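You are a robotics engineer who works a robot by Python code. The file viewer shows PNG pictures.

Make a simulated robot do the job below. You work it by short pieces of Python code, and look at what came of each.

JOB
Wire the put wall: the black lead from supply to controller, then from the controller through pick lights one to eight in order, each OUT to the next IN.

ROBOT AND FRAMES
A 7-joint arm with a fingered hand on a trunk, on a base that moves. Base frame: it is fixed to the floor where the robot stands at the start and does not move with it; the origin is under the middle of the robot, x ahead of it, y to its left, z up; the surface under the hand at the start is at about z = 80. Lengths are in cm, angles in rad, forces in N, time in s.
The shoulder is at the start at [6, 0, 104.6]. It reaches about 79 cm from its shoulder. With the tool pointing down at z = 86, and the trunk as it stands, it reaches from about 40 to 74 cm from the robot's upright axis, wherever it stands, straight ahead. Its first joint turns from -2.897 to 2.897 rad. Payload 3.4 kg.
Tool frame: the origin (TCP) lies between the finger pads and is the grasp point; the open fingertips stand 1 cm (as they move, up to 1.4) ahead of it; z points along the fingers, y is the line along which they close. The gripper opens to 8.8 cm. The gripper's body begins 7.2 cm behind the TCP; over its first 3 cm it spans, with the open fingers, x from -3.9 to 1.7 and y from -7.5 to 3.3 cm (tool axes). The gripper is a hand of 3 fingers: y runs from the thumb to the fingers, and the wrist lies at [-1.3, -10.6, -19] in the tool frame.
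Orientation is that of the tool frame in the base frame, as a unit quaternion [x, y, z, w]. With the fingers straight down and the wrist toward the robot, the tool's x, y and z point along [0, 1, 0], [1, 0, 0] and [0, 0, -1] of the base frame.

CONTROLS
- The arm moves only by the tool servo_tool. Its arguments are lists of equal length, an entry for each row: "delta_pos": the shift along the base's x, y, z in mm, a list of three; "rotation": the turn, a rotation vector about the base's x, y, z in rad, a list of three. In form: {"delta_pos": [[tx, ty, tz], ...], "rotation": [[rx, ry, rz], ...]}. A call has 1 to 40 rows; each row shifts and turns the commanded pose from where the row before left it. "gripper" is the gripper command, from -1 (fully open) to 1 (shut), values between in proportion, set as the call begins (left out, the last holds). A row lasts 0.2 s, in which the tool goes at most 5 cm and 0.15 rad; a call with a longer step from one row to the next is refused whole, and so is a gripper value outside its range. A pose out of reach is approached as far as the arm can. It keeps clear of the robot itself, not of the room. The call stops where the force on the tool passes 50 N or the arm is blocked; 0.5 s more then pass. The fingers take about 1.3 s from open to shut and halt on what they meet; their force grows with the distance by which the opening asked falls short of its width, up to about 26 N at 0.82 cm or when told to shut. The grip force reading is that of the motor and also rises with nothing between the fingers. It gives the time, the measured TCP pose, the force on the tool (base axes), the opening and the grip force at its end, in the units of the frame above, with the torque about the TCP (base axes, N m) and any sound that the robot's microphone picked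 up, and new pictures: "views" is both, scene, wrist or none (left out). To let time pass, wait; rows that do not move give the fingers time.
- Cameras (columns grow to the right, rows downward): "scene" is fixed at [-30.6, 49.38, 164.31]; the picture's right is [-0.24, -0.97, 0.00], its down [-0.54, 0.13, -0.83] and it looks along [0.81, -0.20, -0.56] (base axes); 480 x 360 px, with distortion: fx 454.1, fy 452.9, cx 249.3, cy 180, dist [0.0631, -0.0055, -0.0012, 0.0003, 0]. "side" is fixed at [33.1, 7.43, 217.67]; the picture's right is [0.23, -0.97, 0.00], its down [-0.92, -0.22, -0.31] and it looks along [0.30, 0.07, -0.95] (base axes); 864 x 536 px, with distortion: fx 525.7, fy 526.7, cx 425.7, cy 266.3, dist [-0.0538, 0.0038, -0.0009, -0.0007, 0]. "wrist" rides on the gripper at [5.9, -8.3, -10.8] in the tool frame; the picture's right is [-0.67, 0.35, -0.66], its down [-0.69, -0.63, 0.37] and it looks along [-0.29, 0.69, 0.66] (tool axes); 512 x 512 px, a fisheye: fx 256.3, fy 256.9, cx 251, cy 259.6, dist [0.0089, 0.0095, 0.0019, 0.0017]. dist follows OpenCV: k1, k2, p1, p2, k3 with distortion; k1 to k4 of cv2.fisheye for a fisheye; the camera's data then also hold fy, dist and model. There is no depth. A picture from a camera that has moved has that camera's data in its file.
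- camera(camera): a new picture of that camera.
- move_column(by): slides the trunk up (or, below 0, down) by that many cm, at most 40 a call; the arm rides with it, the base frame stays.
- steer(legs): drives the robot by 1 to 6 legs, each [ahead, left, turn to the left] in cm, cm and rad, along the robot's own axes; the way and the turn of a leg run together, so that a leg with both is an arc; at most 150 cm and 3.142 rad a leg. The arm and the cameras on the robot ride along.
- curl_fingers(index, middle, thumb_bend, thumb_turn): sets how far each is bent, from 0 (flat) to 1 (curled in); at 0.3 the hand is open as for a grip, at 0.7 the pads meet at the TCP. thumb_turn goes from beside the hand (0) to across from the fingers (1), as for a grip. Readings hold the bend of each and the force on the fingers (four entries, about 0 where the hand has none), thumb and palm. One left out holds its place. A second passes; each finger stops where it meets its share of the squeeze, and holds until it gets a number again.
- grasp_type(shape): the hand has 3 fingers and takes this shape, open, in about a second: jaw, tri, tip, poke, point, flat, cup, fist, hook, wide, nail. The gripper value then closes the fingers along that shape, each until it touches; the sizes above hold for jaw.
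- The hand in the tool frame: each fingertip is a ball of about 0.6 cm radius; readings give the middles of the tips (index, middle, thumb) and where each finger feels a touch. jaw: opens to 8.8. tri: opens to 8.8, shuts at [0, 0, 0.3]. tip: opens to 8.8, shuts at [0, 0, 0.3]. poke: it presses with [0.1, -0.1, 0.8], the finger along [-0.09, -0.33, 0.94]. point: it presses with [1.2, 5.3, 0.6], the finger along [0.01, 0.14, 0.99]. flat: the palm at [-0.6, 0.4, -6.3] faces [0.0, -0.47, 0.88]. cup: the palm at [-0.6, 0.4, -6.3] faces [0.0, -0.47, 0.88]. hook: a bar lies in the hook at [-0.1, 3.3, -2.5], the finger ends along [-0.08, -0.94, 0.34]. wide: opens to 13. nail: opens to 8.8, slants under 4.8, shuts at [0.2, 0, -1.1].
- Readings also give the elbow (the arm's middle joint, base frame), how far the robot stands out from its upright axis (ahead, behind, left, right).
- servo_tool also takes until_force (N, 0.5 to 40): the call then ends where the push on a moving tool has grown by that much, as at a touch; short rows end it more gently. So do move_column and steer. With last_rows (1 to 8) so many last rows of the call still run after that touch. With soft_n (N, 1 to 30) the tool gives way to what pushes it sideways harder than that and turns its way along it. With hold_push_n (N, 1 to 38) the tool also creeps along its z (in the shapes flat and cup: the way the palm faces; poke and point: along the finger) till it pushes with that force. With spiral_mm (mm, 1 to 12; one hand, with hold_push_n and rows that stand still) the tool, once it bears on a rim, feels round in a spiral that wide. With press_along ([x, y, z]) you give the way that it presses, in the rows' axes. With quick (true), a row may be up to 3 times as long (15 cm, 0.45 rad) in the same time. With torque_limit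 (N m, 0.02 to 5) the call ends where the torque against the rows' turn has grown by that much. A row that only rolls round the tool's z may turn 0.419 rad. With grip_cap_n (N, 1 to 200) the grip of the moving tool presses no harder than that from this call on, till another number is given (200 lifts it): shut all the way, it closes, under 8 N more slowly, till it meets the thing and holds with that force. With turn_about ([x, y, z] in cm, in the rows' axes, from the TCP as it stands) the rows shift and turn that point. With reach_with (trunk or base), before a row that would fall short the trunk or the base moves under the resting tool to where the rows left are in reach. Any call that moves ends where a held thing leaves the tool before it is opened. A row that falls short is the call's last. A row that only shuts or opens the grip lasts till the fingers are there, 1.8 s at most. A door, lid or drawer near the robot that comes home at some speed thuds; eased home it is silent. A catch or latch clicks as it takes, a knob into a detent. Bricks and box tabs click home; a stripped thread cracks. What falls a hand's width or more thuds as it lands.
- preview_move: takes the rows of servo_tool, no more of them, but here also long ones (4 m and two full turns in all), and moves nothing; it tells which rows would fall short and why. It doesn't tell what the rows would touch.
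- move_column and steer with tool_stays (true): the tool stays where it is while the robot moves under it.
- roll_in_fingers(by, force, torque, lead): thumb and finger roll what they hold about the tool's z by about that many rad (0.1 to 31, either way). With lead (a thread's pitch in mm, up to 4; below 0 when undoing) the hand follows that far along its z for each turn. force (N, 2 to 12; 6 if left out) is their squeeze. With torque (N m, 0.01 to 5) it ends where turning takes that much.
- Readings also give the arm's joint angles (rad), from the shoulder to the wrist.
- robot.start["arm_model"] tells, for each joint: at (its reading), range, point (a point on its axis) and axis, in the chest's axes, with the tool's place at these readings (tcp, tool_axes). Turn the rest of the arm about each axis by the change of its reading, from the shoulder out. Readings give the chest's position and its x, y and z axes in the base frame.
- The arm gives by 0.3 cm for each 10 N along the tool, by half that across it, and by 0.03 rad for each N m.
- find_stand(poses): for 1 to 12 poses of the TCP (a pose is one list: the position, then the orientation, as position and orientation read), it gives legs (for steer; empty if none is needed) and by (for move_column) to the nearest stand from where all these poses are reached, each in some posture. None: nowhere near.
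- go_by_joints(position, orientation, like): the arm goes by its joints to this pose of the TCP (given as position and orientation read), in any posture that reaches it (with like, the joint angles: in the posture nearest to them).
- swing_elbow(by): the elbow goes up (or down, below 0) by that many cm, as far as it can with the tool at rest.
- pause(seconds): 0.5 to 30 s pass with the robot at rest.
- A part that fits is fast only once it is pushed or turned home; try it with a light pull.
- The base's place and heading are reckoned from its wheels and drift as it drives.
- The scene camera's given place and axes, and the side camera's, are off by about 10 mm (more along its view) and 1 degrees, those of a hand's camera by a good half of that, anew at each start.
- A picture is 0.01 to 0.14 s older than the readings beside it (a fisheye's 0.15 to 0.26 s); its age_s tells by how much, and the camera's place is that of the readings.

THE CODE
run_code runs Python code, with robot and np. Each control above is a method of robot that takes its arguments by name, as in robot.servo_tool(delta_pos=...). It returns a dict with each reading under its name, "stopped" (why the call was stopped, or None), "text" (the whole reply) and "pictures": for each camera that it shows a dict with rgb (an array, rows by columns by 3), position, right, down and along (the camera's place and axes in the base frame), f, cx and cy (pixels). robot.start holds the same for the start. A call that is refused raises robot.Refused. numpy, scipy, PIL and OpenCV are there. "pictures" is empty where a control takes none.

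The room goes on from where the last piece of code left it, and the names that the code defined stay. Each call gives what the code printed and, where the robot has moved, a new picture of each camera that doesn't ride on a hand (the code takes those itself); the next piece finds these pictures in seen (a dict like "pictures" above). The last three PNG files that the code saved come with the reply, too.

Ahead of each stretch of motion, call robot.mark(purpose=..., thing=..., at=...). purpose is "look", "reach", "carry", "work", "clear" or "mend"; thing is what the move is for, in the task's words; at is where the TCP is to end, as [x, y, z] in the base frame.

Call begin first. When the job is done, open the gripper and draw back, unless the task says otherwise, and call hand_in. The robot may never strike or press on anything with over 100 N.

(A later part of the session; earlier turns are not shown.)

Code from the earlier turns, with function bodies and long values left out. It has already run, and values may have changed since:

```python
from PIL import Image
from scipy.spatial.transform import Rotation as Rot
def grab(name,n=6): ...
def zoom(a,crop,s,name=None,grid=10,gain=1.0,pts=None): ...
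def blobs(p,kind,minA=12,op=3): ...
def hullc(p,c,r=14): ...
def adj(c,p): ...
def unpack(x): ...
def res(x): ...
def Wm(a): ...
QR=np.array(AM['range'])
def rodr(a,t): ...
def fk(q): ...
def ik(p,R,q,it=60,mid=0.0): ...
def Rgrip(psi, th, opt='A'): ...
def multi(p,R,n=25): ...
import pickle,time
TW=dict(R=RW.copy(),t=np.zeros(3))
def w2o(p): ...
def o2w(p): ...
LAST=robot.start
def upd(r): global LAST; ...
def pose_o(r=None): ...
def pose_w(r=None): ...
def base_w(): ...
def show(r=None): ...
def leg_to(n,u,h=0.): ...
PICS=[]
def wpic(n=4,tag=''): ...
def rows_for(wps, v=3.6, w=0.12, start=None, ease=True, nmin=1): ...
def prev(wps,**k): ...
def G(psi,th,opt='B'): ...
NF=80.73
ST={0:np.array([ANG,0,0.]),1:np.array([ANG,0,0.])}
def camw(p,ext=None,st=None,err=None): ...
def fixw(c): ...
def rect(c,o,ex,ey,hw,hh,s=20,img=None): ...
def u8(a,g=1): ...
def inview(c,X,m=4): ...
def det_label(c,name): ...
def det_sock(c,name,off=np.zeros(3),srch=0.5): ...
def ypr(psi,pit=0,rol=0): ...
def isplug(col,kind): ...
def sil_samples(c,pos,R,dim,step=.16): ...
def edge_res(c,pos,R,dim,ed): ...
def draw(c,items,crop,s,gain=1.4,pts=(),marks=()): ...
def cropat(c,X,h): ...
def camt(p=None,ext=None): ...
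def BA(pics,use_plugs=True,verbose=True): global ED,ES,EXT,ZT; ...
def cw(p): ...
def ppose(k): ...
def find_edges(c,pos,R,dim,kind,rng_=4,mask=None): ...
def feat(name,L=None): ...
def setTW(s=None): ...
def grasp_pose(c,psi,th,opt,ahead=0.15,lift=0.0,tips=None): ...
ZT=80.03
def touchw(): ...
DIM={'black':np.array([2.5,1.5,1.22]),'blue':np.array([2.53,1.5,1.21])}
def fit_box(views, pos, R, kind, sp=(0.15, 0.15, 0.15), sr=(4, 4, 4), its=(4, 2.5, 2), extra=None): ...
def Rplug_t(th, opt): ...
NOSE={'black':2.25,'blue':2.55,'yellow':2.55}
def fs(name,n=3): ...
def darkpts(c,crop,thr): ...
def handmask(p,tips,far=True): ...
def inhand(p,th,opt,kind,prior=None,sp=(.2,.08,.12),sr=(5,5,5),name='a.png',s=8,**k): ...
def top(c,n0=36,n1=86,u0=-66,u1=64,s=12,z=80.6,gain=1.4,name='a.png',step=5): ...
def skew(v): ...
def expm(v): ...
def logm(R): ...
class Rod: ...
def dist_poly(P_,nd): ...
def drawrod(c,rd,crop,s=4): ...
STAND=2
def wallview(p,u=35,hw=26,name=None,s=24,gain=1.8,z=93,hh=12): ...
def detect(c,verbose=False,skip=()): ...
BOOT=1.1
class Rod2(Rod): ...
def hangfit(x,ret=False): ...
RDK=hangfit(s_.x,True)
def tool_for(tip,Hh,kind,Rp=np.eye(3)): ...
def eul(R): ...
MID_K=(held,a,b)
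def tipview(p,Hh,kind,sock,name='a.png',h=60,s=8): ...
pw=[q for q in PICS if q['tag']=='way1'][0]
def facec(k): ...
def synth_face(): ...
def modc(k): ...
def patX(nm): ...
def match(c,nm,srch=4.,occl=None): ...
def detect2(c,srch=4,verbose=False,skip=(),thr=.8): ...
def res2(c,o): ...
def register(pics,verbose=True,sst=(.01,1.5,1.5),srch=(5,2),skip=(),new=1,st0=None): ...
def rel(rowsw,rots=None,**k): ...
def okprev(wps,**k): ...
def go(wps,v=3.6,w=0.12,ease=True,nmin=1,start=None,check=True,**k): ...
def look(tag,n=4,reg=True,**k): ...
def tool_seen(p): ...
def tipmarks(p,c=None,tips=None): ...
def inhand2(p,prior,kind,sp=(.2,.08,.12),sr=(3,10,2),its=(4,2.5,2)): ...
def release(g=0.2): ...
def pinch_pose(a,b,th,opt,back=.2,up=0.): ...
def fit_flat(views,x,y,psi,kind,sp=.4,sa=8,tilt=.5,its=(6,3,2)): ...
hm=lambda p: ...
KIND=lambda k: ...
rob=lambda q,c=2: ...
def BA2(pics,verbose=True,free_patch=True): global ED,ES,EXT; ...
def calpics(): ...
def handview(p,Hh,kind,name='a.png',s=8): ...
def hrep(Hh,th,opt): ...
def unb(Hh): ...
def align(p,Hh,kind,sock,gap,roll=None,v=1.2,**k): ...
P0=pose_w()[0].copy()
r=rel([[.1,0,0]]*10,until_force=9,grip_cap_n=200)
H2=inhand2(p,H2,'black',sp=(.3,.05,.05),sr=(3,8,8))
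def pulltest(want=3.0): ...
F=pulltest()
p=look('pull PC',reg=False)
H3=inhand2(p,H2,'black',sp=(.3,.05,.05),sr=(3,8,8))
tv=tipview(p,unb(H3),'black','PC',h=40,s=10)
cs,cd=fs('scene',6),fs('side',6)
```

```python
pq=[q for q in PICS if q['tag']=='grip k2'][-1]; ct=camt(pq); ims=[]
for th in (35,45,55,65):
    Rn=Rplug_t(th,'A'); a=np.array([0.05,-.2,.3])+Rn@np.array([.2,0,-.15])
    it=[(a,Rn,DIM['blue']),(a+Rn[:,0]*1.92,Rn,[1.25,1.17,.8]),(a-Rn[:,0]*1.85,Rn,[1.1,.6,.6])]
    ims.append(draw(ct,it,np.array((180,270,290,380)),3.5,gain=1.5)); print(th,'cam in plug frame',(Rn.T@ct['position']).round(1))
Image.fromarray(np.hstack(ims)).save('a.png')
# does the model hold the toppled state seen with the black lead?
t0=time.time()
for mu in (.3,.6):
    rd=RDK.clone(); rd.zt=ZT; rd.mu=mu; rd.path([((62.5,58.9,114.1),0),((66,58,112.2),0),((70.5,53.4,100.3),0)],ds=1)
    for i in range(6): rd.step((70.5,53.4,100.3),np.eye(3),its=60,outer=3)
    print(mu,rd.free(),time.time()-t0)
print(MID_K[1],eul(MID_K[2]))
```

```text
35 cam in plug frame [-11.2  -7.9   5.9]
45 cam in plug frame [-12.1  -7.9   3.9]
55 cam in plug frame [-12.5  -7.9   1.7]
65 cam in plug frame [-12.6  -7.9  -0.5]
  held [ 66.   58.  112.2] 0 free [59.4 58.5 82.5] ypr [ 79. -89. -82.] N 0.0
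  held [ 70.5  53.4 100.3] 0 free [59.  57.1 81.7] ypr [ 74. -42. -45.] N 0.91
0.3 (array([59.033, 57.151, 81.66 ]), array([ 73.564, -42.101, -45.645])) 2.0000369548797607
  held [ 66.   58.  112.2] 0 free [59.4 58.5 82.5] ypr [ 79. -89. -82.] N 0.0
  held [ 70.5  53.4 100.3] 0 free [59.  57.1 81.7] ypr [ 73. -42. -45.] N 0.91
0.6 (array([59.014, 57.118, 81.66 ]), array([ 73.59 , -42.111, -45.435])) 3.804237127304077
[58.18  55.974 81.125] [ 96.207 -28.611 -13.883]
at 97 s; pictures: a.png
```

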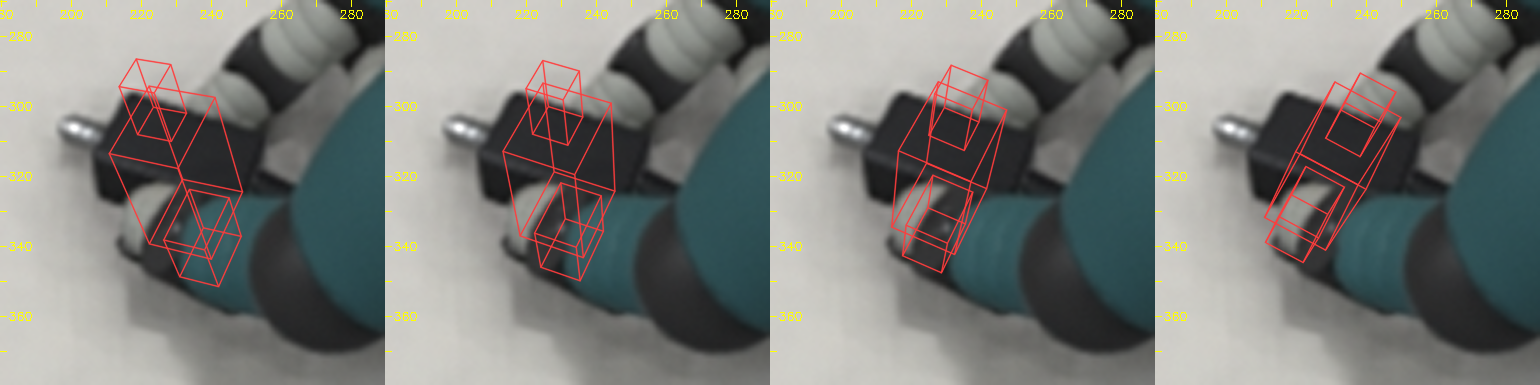

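```python
def T2W(px,s=17,n1=86,u1=66): px=np.array(px,float); return np.c_[n1-px[:,1]/s,u1-px[:,0]/s]
REST={'e':(T2W([(562,455),(600,428),(640,397),(675,372),(705,364),(735,361),(760,375),(773,405),(772,430),(750,462),(700,488),(650,511),(610,533)]),124,122)}
def mkrod(k,rev=False,**kw):
    pts,p0,p1=REST[k]; par=dict(EI=19,GJ=1,rho=.008,al=.96); par.update(kw)
    if rev: pts=pts[::-1]; p0,p1=p1,p0
    rd=Rod2(pts,p0,p1,**par); c0=pts[0]+1.3*np.array([np.cos(np.radians(p0)),np.sin(np.radians(p0))]); rd.c0=np.r_[c0,ZT+.65]; rd.psi0=p0
    for i in range(2): rd.step(rd.c0,ypr(np.radians(p0)))
    return rd
rd=mkrod('e'); print(rd.c0,rd.free(),rd.l[:-1].sum()+2*BOOT)
t0=time.time(); I1=feat('I1')-[1.35,0,0]
for name,way in {'direct':[(rd.c0+[0,0,3],124),((64,35,94),60),((74,35.3,100.2),0),(I1,0)],
   'from left':[(rd.c0+[0,0,3],124),((62,42,100),60),((68,46,106),0),((73,40,102),0),((75,35.3,100.2),0),(I1,0)],
   'hang, land left':[(rd.c0+[0,0,3],124),((62,36,102),60),((72,42,109),0),((73,41,106),0),((75,35.3,100.2),0),(I1,0)],
   'hang, land under':[(rd.c0+[0,0,3],124),((62,36,102),60),((72,36,109),0),((73,35.5,106),0),((75,35.3,100.2),0),(I1,0)]}.items():
    for mu in (.5,1.):
        r_=mkrod('e',mu=mu); r_.path([(rd.c0,124)]+way,ds=1.2,verbose=False); f=r_.free(); print(name,mu,f[0].round(1),f[1].round(0),'bulge',r_.nd[6].round(1),'N',r_.Nf[r_.N:].sum().round(2),round(time.time()-t0))
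a_=zoom(pw['flt'],(160,110,250,180),9,gain=1.5); b_=zoom([q for q in PICS if q['tag']=='hang k'][0]['flt'],(50,360,140,430),9,gain=1.3)
Image.fromarray(np.hstack([a_,b_])).save('a.png')
```

```text
[58.508 34.019 80.68 ] (array([53.933, 31.2  , 80.671]), array([121.859,   0.119,  -0.034])) 28.385257117193312
direct 0.5 [58.4 34.6 81.7] [176. -34.  -0.] bulge [68.1 30.4 92.6] N 0.57 2
direct 1.0 [57.6 34.2 81.7] [-180.  -34.   -0.] bulge [68.  30.9 92.4] N 0.44 5
from left 0.5 [59.2 38.8 81.8] [158. -35.  -0.] bulge [67.4 31.9 92.6] N 0.56 9
from left 1.0 [57.9 37.6 81.7] [168. -34.  -0.] bulge [67.4 32.1 92.3] N 0.43 13
hang, land left 0.5 [66.  41.2 82.2] [105. -51.  -2.] bulge [66.  32.4 94.5] N 0.8 17
hang, land left 1.0 [65.9 41.1 82.2] [104. -52.  -1.] bulge [66.  32.4 94.6] N 0.8 22
hang, land under 0.5 [65.8 36.7 82.6] [-157.  -89.  128.] bulge [64.8 34.2 97.1] N 0.86 26
hang, land under 1.0 [65.6 36.7 82.6] [143. -89.  59.] bulge [64.8 33.7 97.1] N 0.87 30
at 97 s; pictures: a.png
```

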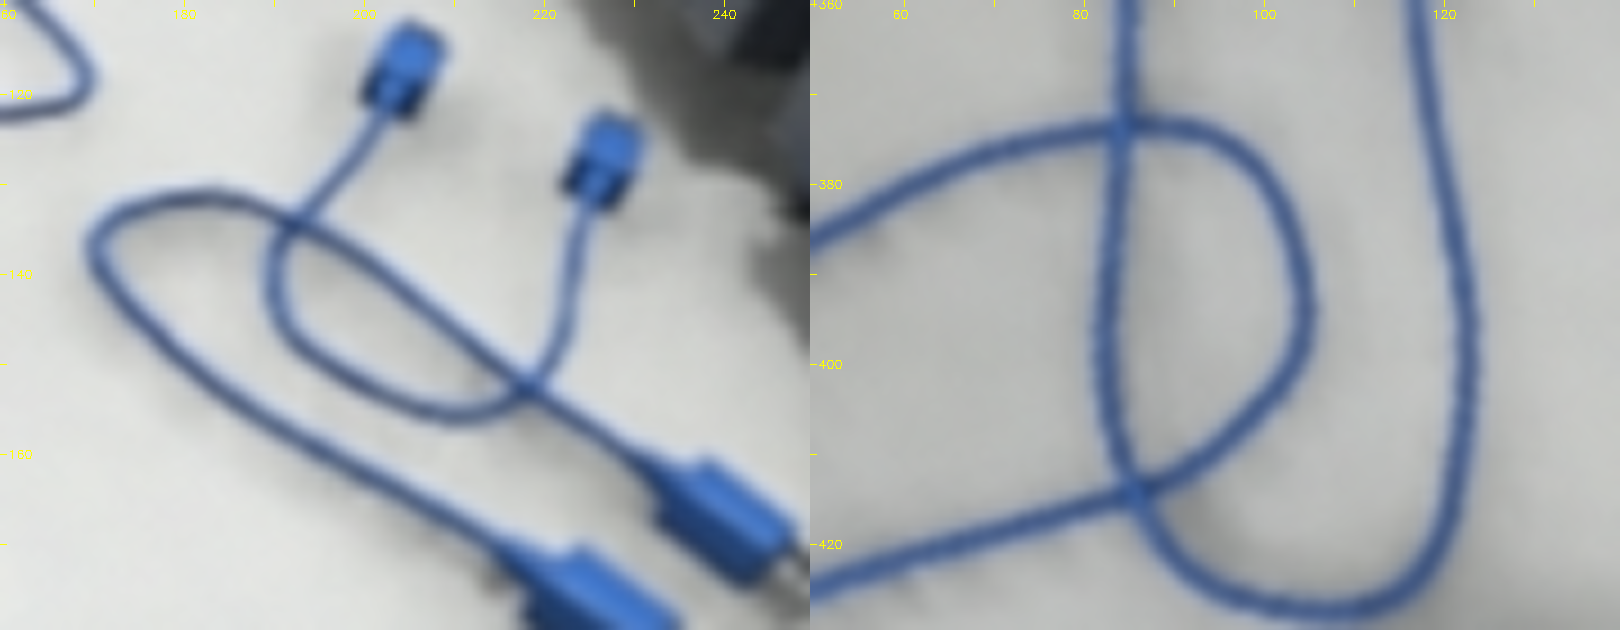

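```python
def chest_w(r=None):
    r=r or LAST; return o2w(r['chest position']),TW['R'].T@np.array(r['chest axes']).T
def w2c(p,R,base=None):
    cp,cR=chest_w()
    if base is not None: cp=np.array(base,float); cR=np.eye(3)
    return cR.T@(np.array(p)-cp),cR.T@R
def hand_spheres(op=3.5):
    h=op/2+.62
    S=[((0,h,.3),.75),((0,h+.5,-.5),.8),((0,h+1.0,-1.4),.85),((.2,h*.6+2.7,-3.1),.95),((.3,h*.3+2.6,-5),1.),((.3,2.2,-7.2),1.3),
       ((-.8,1,-2.5),.8),((-.9,2.2,-2.7),.8),((-.9,3.3,-3.3),.95),((-.7,-.2,-4.2),.8),((-1.2,2.4,-6.5),1.2),
       ((0,-h,.3),.75),((0,-h-.9,-1),.9),((-.1,-h*.7-2.6,-2.5),.9),((-.3,-h*.5-3.6,-4),1.25),((-.7,-4.8,-6.5),1.7),((-1,-4.2,-9),1.9),
       ((-.6,.5,-8.3),2.),((-1,-2,-10),2.4),((-1.3,-6,-13.2),3.9),((-1.3,-8.5,-16.2),3.9),((-1.3,-10.6,-19),4.3),((6.3,-9.1,-11.6),2.3),((3,-7.8,-12.6),1.2)]
    return np.array([s[0] for s in S],float),np.array([s[1] for s in S])
BOXES=[(np.array([NF,modc(k)[1]-7,modc(k)[2]-2.6]),np.array([84,modc(k)[1]+7,modc(k)[2]+2.95])) for k in 'CS12345678']+[(np.array([83.6,-29.3,70]),np.array([100,56.3,114.2])),(np.array([38.8,-97,70]),np.array([100,61.3,80.03]))]
BL=np.array([b[0] for b in BOXES]); BH=np.array([b[1] for b in BOXES])
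SOFT={}
def clear(p,R,op=3.5,arm=None,skiptips=True):
    C,r=hand_spheres(op); X=p+C@R.T
    if arm is not None:
        X=np.vstack([X]+[arm[0]+(arm[1]-arm[0])*t for t in np.linspace(0,.85,7)]); r=np.r_[r,np.linspace(5.5,4,7)]
    d=np.linalg.norm(np.maximum(0,np.maximum(BL[None]-X[:,None],X[:,None]-BH[None])),axis=2)-r[:,None]
    if skiptips: d[[0,1,11,12],-1]+=1.0
    i,j=np.unravel_index(d.argmin(),d.shape); out={'hard':(round(float(d[i,j]),1),int(i),'CS12345678wt'[j])}
    for k,Q in SOFT.items():
        e=np.linalg.norm(X[:,None]-Q[None],axis=2)-r[:,None]-.2; i,j=np.unravel_index(e.argmin(),e.shape)
        if e[i,j]<2: out[k]=(round(float(e[i,j]),1),int(i))
    return out
def regik(p,R,base=None,q=None):
    pc,Rc_=w2c(p,R,base)
    if q is None:
        best=[]
        w=pc+Rc_@np.array([-1.3,-10.6,-19])
        for q4,q5,q6 in ((0,1,0),(0,1,2),(0,1,-2),(1,1,-1.5),(-1,1,1.5)):
            q_,e,pts=ik(pc,Rc_,[-np.arctan2(w[1],w[0]-6),.7,0,1.4,q4,q5,q6],50,mid=.3)
            if e<.1 and q_[1]>-.1: best.append((-np.min(np.minimum(q_-QR[:,0],QR[:,1]-q_)),abs(q_[2]),q_))
        if not best: return None
        return min(best,key=lambda t:t[0]+.3*t[1])[2]
    q_,e,pts=ik(pc,Rc_,q,40); return q_ if e<.1 else None
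def jpath(qa,qb,n=12):
    cp,cR=chest_w()
    for t in np.linspace(0,1,n):
        p_,R_,pts,_=fk(qa+(qb-qa)*t); print('  ',(cp+cR@p_).round(0),'wrist',(cp+cR@pts[5]).round(0),'elbow',(cp+cR@pts[3]).round(0),clear(cp+cR@p_,cR@R_))
P_,R_=pose_w(); qn=np.array(LAST['joint angles'])
for ret in ([64,52.3,106],[58,52,106]):
    Rr=G(15,35); qa=regik(ret,Rr,q=qn); print('retreat',ret,qa)
    qb=regik([56,50,95],G(122,45)); print(qb); jpath(qa,qb,9)
```

```text
retreat [64, 52.3, 106] [ 1.896  0.05   2.172  2.027  2.117 -0.835 -0.752]
[ 0.674  0.511  0.228  1.801  0.887  1.265 -1.219]
   [ 64.  52. 106.] wrist [ 50.  59. 121.] elbow [ 21.  51. 131.] {'hard': (15.3, 0, 'C')}
   [ 68.  52. 109.] wrist [ 51.  56. 122.] elbow [ 21.  49. 131.] {'hard': (11.9, 0, 'C')}
   [ 71.  52. 111.] wrist [ 52.  52. 122.] elbow [ 22.  47. 130.] {'hard': (10.6, 0, 'w')}
   [ 72.  52. 112.] wrist [ 53.  48. 121.] elbow [ 23.  46. 130.] {'hard': (9.0, 0, 'w')}
   [ 72.  52. 110.] wrist [ 53.  44. 119.] elbow [ 24.  44. 129.] {'hard': (8.7, 2, 'w')}
   [ 70.  52. 107.] wrist [ 54.  40. 117.] elbow [ 25.  43. 128.] {'hard': (8.3, 0, 'C')}
   [ 67.  52. 103.] wrist [ 55.  37. 113.] elbow [ 27.  42. 128.] {'hard': (9.4, 3, 'C')}
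   [62. 51. 99.] wrist [ 55.  35. 110.] elbow [ 29.  42. 127.] {'hard': (13.4, 3, 'C')}
   [56. 50. 95.] wrist [ 55.  32. 108.] elbow [ 31.  42. 126.] {'hard': (15.0, 0, 't')}
retreat [58, 52, 106] None
[ 0.674  0.511  0.228  1.801  0.887  1.265 -1.219]
Traceback (most recent call last):
  File "code62", line 47, in <module>
    qb=regik([56,50,95],G(122,45)); print(qb); jpath(qa,qb,9)
                                               ~~~~~^^^^^^^^^
  File "code62", line 43, in jpath
    p_,R_,pts,_=fk(qa+(qb-qa)*t); print('  ',(cp+cR@p_).round(0),'wrist',(cp+cR@pts[5]).round(0),'elbow',(cp+cR@pts[3]).round(0),clear(cp+cR@p_,cR@R_))
                       ~~^~~
TypeError: unsupported operand type(s) for -: 'float' and 'NoneType'
at 97 s; pictures: none, as the robot has not moved
```

```python
P_,R_=pose_w()
robot.mark(purpose='clear',thing='black lead plug in controller',at=w2o([62,52,105]).tolist())
go([(P_-3*R_[:,2],None),([62,51.5,105],G(25,38))],v=3.2,gripper=0.0)
p=look('after black'); wallview(p,u=40,hw=20,s=30,name='a.png')
zoom(p['flt'],(0,0,512,512),2,'c.png',gain=1.3,grid=20)
qa=np.array(LAST['joint angles']); tgt=(np.array([56.5,50,92]),G(122,45)); qb=regik(*tgt); print(qb); jpath(qa,qb,9)
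```

```text
t 98.9 stop None W [ 61.94  51.48 104.93] F [-1.1 -0.1  0.6] open 4.19 0.0 q [ 1.95  0.3   2.22  2.23  1.82 -0.75 -0.68] chest 104.49
    {"joints allow a turn about the tool's z of": [0.873, -4.887]}
   err [-0.06 -0.02 -0.07] [-0.04 -0.24 -0.1 ]
stand 2 [0.206 0.479 0.711] change [-0.    -0.049  0.024] sd [0.001 0.101 0.091] cost 33.6
   after black [ 0.03   0.019 -0.004  0.001  0.001  0.002] {'L1': 0.0, 'i1': 0.3, 'o1': 0.2, 'I1': 0.2, 'O1': 0.3, 'L2': 0.0, 'i2': 0.3, 'o2': 0.1, 'I2': 0.2, 'O2': 0.1, 'L3': 0.2, 'i3': 0.1, 'I3': 0.1, 'L4': 0.4, 'L5': 0.0, 'i5': 0.2, 'o5': 0.2, 'I5': 0.2, 'O5': 0.1, 'L6': 0.0, 'i6': 0.2, 'o6': 0.2, 'I6': 0.4, 'O6': 0.1, 'L7': 0.0, 'pC': 0.2, 'cC': 0.5, 'oC': 0.3, 'OC': 0.1}
[ 0.664  0.596  0.227  1.784  0.89   1.215 -1.267]
   [ 62.  51. 105.] wrist [ 46.  56. 119.] elbow [ 19.  45. 130.] {'hard': (16.8, 0, 'C')}
   [ 65.  52. 106.] wrist [ 48.  52. 119.] elbow [ 20.  43. 130.] {'hard': (13.2, 0, 'C')}
   [ 68.  53. 107.] wrist [ 50.  49. 118.] elbow [ 21.  42. 129.] {'hard': (10.6, 0, 'C')}
   [ 69.  53. 106.] wrist [ 51.  46. 116.] elbow [ 23.  41. 128.] {'hard': (9.0, 1, 'C')}
   [ 69.  53. 104.] wrist [ 53.  43. 114.] elbow [ 25.  40. 127.] {'hard': (8.3, 2, 'C')}
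   [ 68.  53. 101.] wrist [ 54.  40. 111.] elbow [ 27.  40. 127.] {'hard': (8.6, 3, 'C')}
   [65. 53. 98.] wrist [ 55.  37. 109.] elbow [ 29.  40. 126.] {'hard': (10.7, 3, 'C')}
   [61. 52. 94.] wrist [ 55.  35. 106.] elbow [ 31.  40. 125.] {'hard': (14.2, 3, 'C')}
   [57. 50. 92.] wrist [ 55.  32. 105.] elbow [ 32.  41. 124.] {'hard': (12.0, 11, 't')}
at 99 s; pictures: scene, side, a.png, c.png
```

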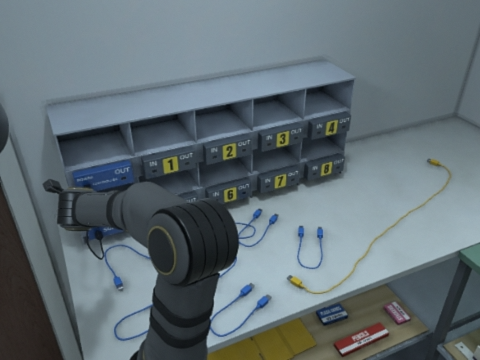

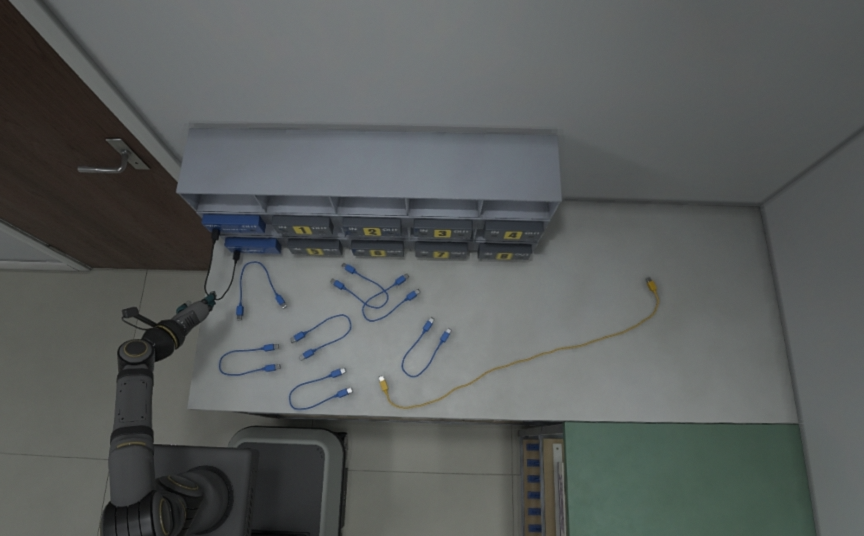

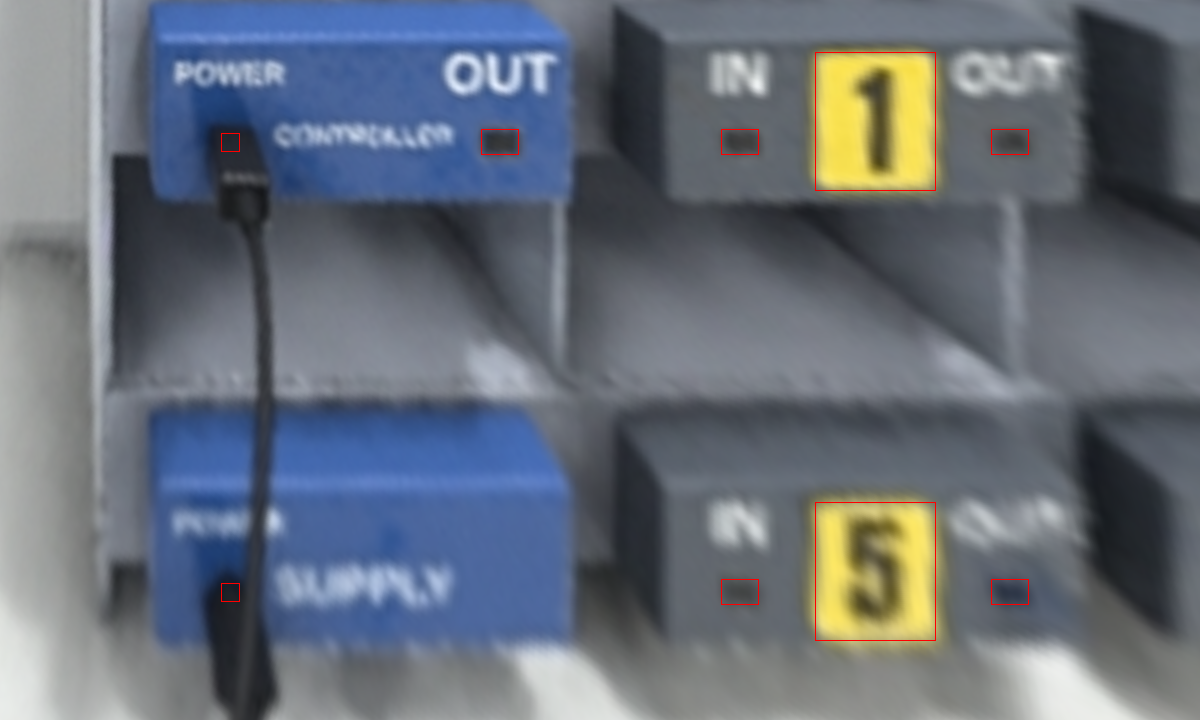

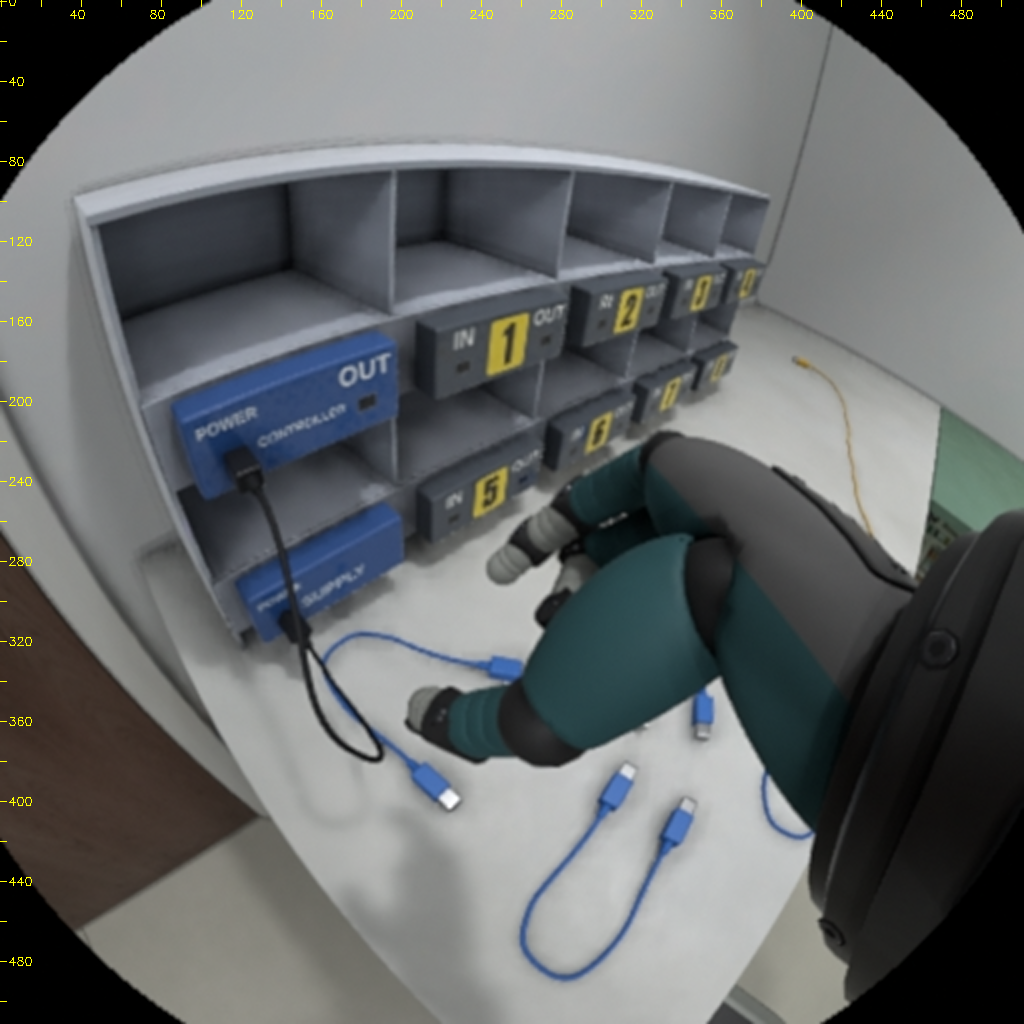

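```python
def drive(n,u,h=0.):
    global STAND
    lg=leg_to(n,u,h); print('leg',np.round(lg,2)); r=upd(robot.steer(legs=[lg])); show()
    ST[STAND+1]=ST[STAND].copy(); STAND+=1
    if r['stopped']: raise RuntimeError(r['stopped'])
def quat_o(R): return Rot.from_matrix(TW['R']@R).as_quat().tolist()
print(base_w())
robot.mark(purpose='reach',thing='first blue lead',at=w2o([58.5,34,81]).tolist())
drive(12.2,32)
p=look('stand3'); print(base_w())
E1=np.array([58.5,34.0,ZT+.65]); gp,gR=pinch_pose(E1,ypr(np.radians(123)),45,'B')
hov=gp+gR@np.array([1.0,-2.0,-5.0])+[0,0,2.5]
qa=np.array(LAST['joint angles']); qb=regik(hov,gR); print(hov,qb); jpath(qa,qb,7)
```

```text
(np.float64(11.8870571707236), np.float64(51.47680290797258), np.float64(0.000458496594530039))
leg [  0.31 -19.48  -0.  ]
t 100.6 stop None W [ 62.06  32.21 104.96] F [0.8 0.6 0.2] open 4.19 0.1 q [ 1.95  0.3   2.22  2.23  1.82 -0.75 -0.68] chest 104.36
stand 3 [0.205 0.275 1.128] change [-0.    -0.204  0.417] sd [0.003 0.162 0.165] cost 14.0
   stand3 [ 0.    -0.001  0.134  0.004 -0.     0.   ] {'L1': 0.1, 'i1': 0.2, 'o1': 0.1, 'I1': 0.3, 'O1': 0.3, 'L2': 0.0, 'i2': 0.2, 'o2': 0.2, 'I2': 0.2, 'O2': 0.2, 'L3': 0.0, 'i3': 0.2, 'o3': 0.2, 'I3': 0.1, 'O3': 0.1, 'L4': 0.1, 'i4': 0.1, 'I4': 0.2, 'L5': 0.0, 'i5': 0.2, 'o5': 0.2, 'I5': 0.2, 'O5': 0.2, 'L6': 0.0, 'i6': 0.2, 'o6': 0.2, 'I6': 0.1, 'O6': 0.1, 'L7': 0.0, 'i7': 0.2, 'o7': 0.2, 'I7': 0.2, 'O7': 0.2, 'L8': 0.0, 'OC': 0.2, 'pS': 0.2}
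(np.float64(12.642446370651705), np.float64(31.08673980193422), np.float64(-0.0034415674424410625))
[58.671 30.247 87.635] [ 0.72   0.784  0.336  1.662  0.797  1.137 -1.256]
   [ 62.  32. 105.] wrist [ 46.  36. 119.] elbow [ 19.  25. 130.] {'hard': (16.7, 0, '1')}
   [ 67.  32. 108.] wrist [ 49.  31. 120.] elbow [ 20.  23. 129.] {'hard': (11.9, 0, '1')}
   [ 70.  32. 108.] wrist [ 51.  26. 118.] elbow [ 22.  20. 128.] {'hard': (9.1, 0, '1')}
   [ 71.  32. 106.] wrist [ 54.  22. 115.] elbow [ 25.  19. 126.] {'hard': (7.0, 1, '1')}
   [ 69.  32. 100.] wrist [ 56.  18. 110.] elbow [ 28.  18. 124.] {'hard': (6.8, 3, '1')}
   [65. 32. 94.] wrist [ 57.  15. 105.] elbow [ 32.  18. 122.] {'hard': (10.4, 3, '1')}
   [59. 30. 88.] wrist [ 58.  12. 100.] elbow [ 35.  19. 121.] {'hard': (7.6, 0, 't')}
at 101 s; pictures: scene, side
```

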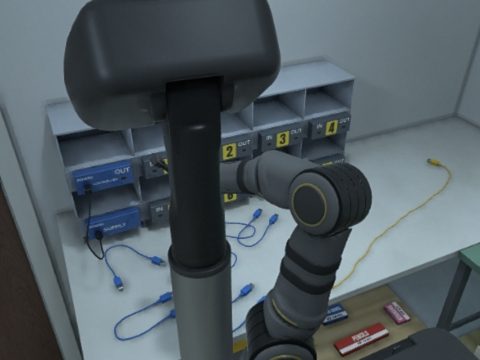

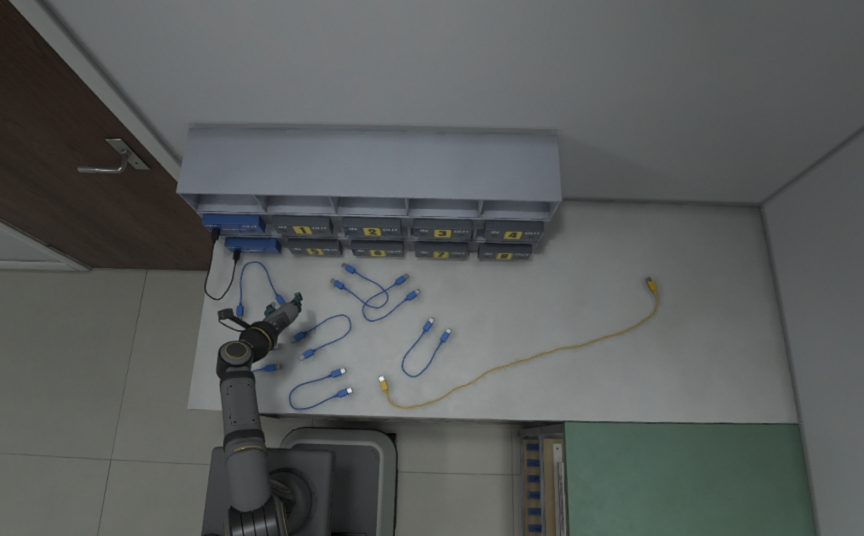

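```python
hov=gp+gR@np.array([1.2,-2.8,-4.6])+[0,0,1.5]; qb=regik(hov,gR); print(hov,qb)
r=upd(robot.go_by_joints(position=w2o(hov).tolist(),orientation=quat_o(gR),like=qb.tolist())); show()
p=look('hover e1'); c=cw(p)
a,b,eds,x,sd,rms=fit_flat([(c,hm(p))],58.5,34,123,'blue'); print(a,eul(b),sd,rms,len(eds[0][0]))
def plugview(c,a,b,kind,pts=(),name='a.png',h=44,s=8,marks=()):
    it=[(a,b,DIM[kind]),(a+b[:,0]*(1.3+NOSE[kind])/2,b,[NOSE[kind]-1.3]+([.5,.5] if kind=='black' else [1.17,.8]))]
    cr=cropat(c,a+b[:,0]*.5,h); im=np.hstack([draw(c,it,cr,s,pts=pts,gain=1.4,marks=marks),zoom(c['flt'],cr,s,gain=1.4)])
    if name: Image.fromarray(im).save(name)
    return im
plugview(c,a,b,'blue',eds[0][1]); zoom(p['flt'],(0,0,512,512),2,'c.png',gain=1.3,grid=20);
```

```text
[57.769 30.168 86.493] [ 0.65   0.776  0.229  1.696  0.872  1.156 -1.335]
t 103.7 stop None W [57.78 30.03 86.66] F [-0.1 -0.5  1.1] open 4.24 0.0 q [ 0.66  0.77  0.24  1.7   0.87  1.15 -1.33] chest 104.34
stand 3 [0.207 0.351 0.854] change [ 0.001  0.076 -0.274] sd [0.002 0.119 0.135] cost 34.5
   hover e1 [ 0.015  0.19  -0.     0.006 -0.001 -0.001] {'i1': 0.3, 'I1': 0.3, 'L5': 0.1, 'i5': 0.3, 'o5': 0.3, 'I5': 0.4, 'O5': 0.3, 'pC': 0.0, 'cC': 0.3, 'oC': 0.3, 'OC': 0.2, 'pS': 0.5, 'PS': 1.7}
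[58.582 33.923 80.669] [122.656  -0.03    0.047] [0.025 0.034 0.054 0.494 0.494 0.966] 0.3555232478006187 43
at 104 s; pictures: scene, side, a.png, c.png
```

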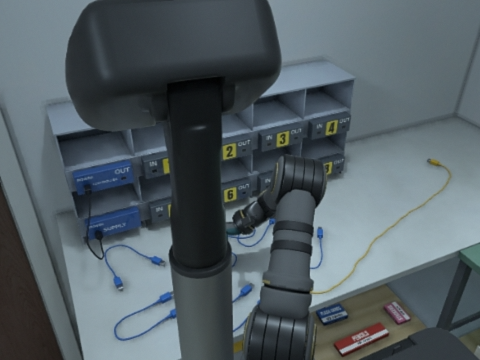

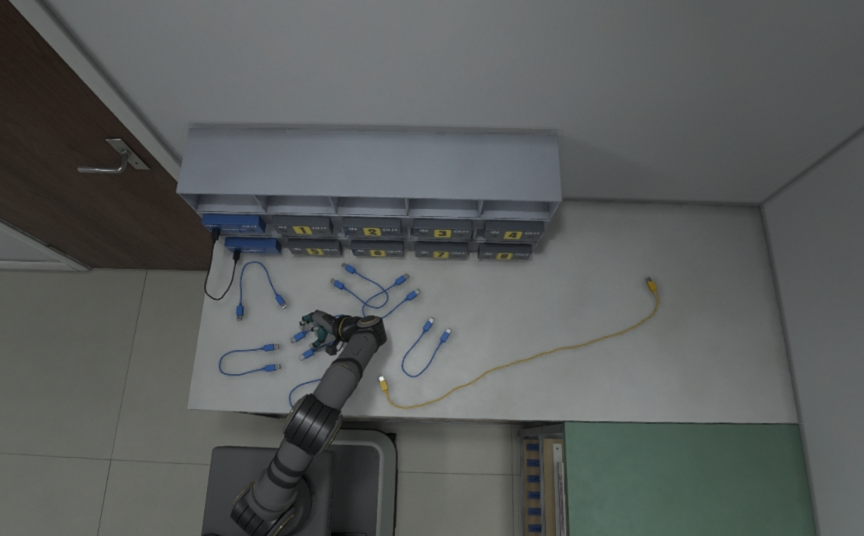

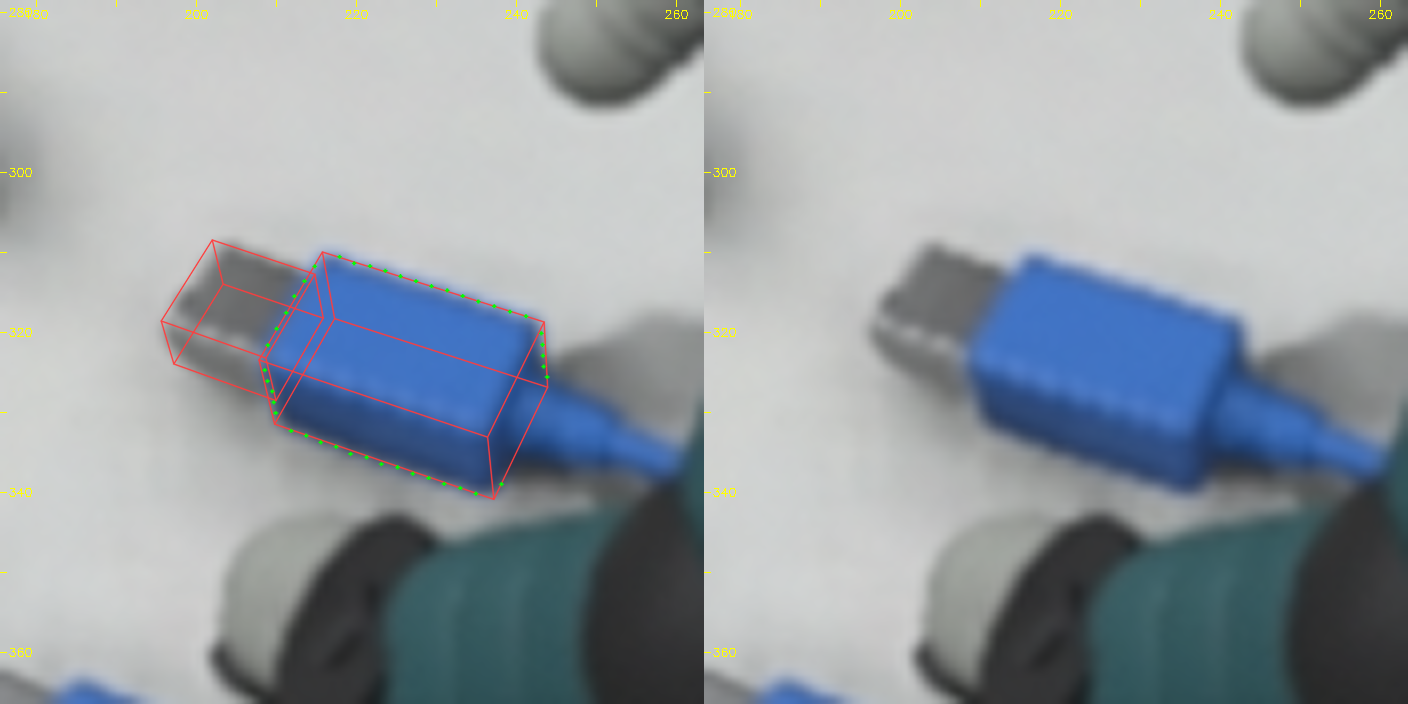

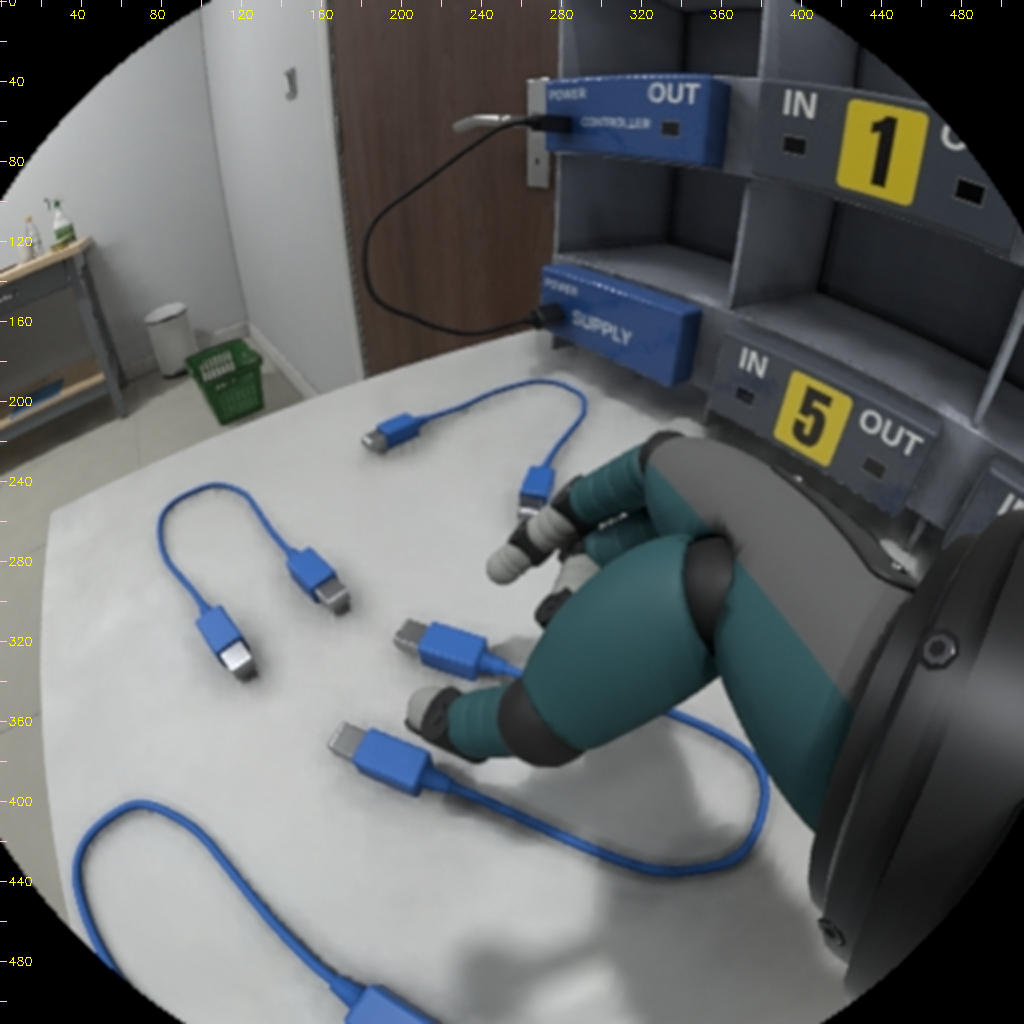

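```python
NOSE['blue']=NOSE['yellow']=2.5
FILLED={'PS','PC'}
_d2=detect2
def detect2(c,srch=4,verbose=False,skip=(),thr=.8): return _d2(c,srch,verbose,tuple(skip)+tuple(FILLED),thr)
p['o2'].pop('PS',None)
def descend(p,a,b,th,kind,flat=True,h=.85,back=.2,tag='pre',via=1.6,g=0.2):
    gp,gR=pinch_pose(a,b,th,'B',back=back)
    if flat: gp[2]=ZT+h-(gR@np.array([0,0,.28]))[2]
    st=tool_seen(p); print('clear',clear(gp,gR))
    v_=gp-via*gR[:,2]*.7+b[:,2]*via*.5
    go([(v_,gR),(gp,None)],v=1.8,start=st,gripper=g)
    p=look(tag); c=cw(p)
    if flat: a2,b2,eds,x,sd,rms=fit_flat([(c,hm(p))],a[0],a[1],eul(b)[0],kind,sp=.2,sa=3,its=(4,2,2))
    else: a2,b2,eds,x,sd,rms=fit_box([(c,hm(p))],a,b,kind,sp=(.1,.1,.1),sr=(3,3,3),its=(4,2,2))
    pt,Rt=tool_seen(p); Hh=(Rt.T@(a2-pt),Rt.T@b2); print('moved by',x.round(2),'rms',round(rms,2),'n',len(eds[0][0]),'touch',LAST.get('touch')); hrep(Hh,th,'B')
    plugview(c,a2,b2,kind,eds[0][1],'b.png')
    return p,Hh
p,H0=descend(p,a,b,45,'blue',tag='pre e1')
```

```text
clear {'hard': (1.1, 0, 't')}
t 105.5 stop None W [58.76 33.38 81.16] F [0.2 0.5 0. ] open 3.59 0.0 q [ 0.6   0.92  0.27  1.66  0.89  1.02 -1.38] chest 104.34
    {"joints allow a turn about the tool's z of": [2.967, -1.396]}
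   err [-0.13 -0.25  0.08] [-0.39  0.24  0.27]
stand 3 [0.205 0.293 0.869] change [-0.002 -0.058  0.014] sd [0.002 0.109 0.126] cost 38.3
   pre e1 [ 0.014  0.107 -0.066  0.003  0.001  0.004] {'L5': 0.1, 'i5': 0.3, 'I5': 0.3, 'O5': 0.3, 'cC': 0.5, 'OC': 0.1, 'pS': 0.0}
moved by [ 0.02 -0.09 -0.03  0.04  0.02 -0.13] rms 0.46 n 43 touch None
  plug in hand: centre [ 0.46 -0.12 -0.44] ypr [-0.7 -0.  -0.4]
at 106 s; pictures: scene, side, b.png
```

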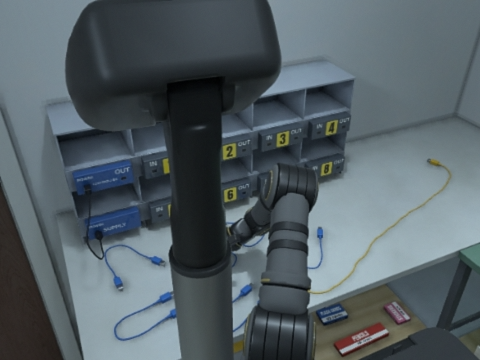

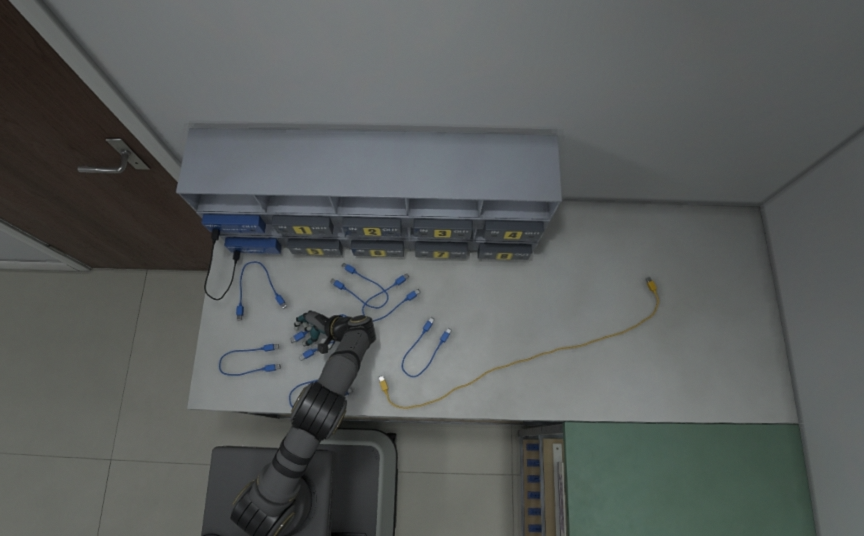

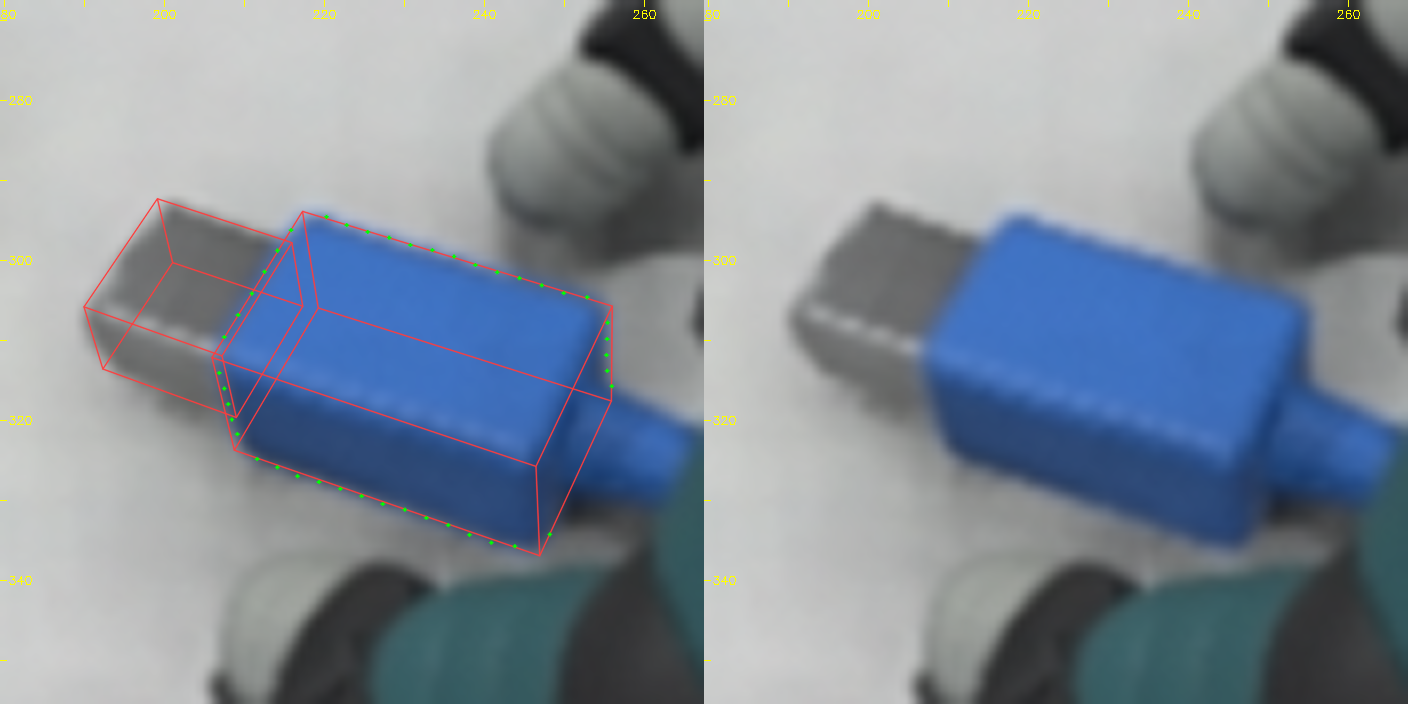

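```python
def close(**k):
    r=upd(robot.servo_tool(delta_pos=[[0,0,0]]*2,rotation=[[0,0,0]]*2,gripper=1.0,**k)); show()
    print('tips',r['fingertips'],'forces',r['finger forces']); return r
def tmid():
    t=LAST.get('touch'); return None if not t or t[0] is None or t[2] is None else (np.array(t[0])+np.array(t[2]))/2
close(grip_cap_n=200)
p=look('grip e1')
Hp=(H0[0]*[1,0,1]+[0,-.15,0],H0[1]); H=inhand2(p,Hp,'blue',sp=(.15,.15,.06),sr=(3,2,4)); hrep(H,45,'B'); print(tmid()); handview(p,H,'blue');
```

```text
t 107.8 stop None W [58.77 33.48 81.15] F [-0.  -0.1  0.3] open 1.16 26.1 q [ 0.6   0.92  0.27  1.66  0.89  1.02 -1.38] chest 104.34
    {'mean force': [-0.07, -0.26, -0.14], 'touch': [[0.18, 0.72, 0.33], None, [0.01, -0.89, 0.19]], "joints allow a turn about the tool's z of": [2.967, -1.396]}
tips [[0.06, 0.85, 0.3], [-0.76, -0.3, -4.63], [0.0, -1.25, 0.18]] forces [23.4, 0.1, 0.0, 0.0, 23.4, 0.0]
stand 3 [0.204 0.266 0.9  ] change [-0.001 -0.027  0.031] sd [0.002 0.101 0.118] cost 44.6
   grip e1 [-0.03   0.07  -0.077  0.002  0.001  0.003] {'L5': 0.1, 'i5': 0.3, 'I5': 0.3, 'O5': 0.3, 'cC': 0.6, 'OC': 0.0, 'pS': 0.1}
in hand: change [ 0.   -0.1  -0.04 -0.82  1.04  2.34] sd [0.02 0.04 0.05 2.36 1.53 1.3 ] n 24 rms 0.59
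  plug in hand: centre [ 0.46  0.04 -0.47] ypr [ 1.6 -1.1 -1.1]
[ 0.095 -0.085  0.26 ]
at 108 s; pictures: scene, side, a.png
```

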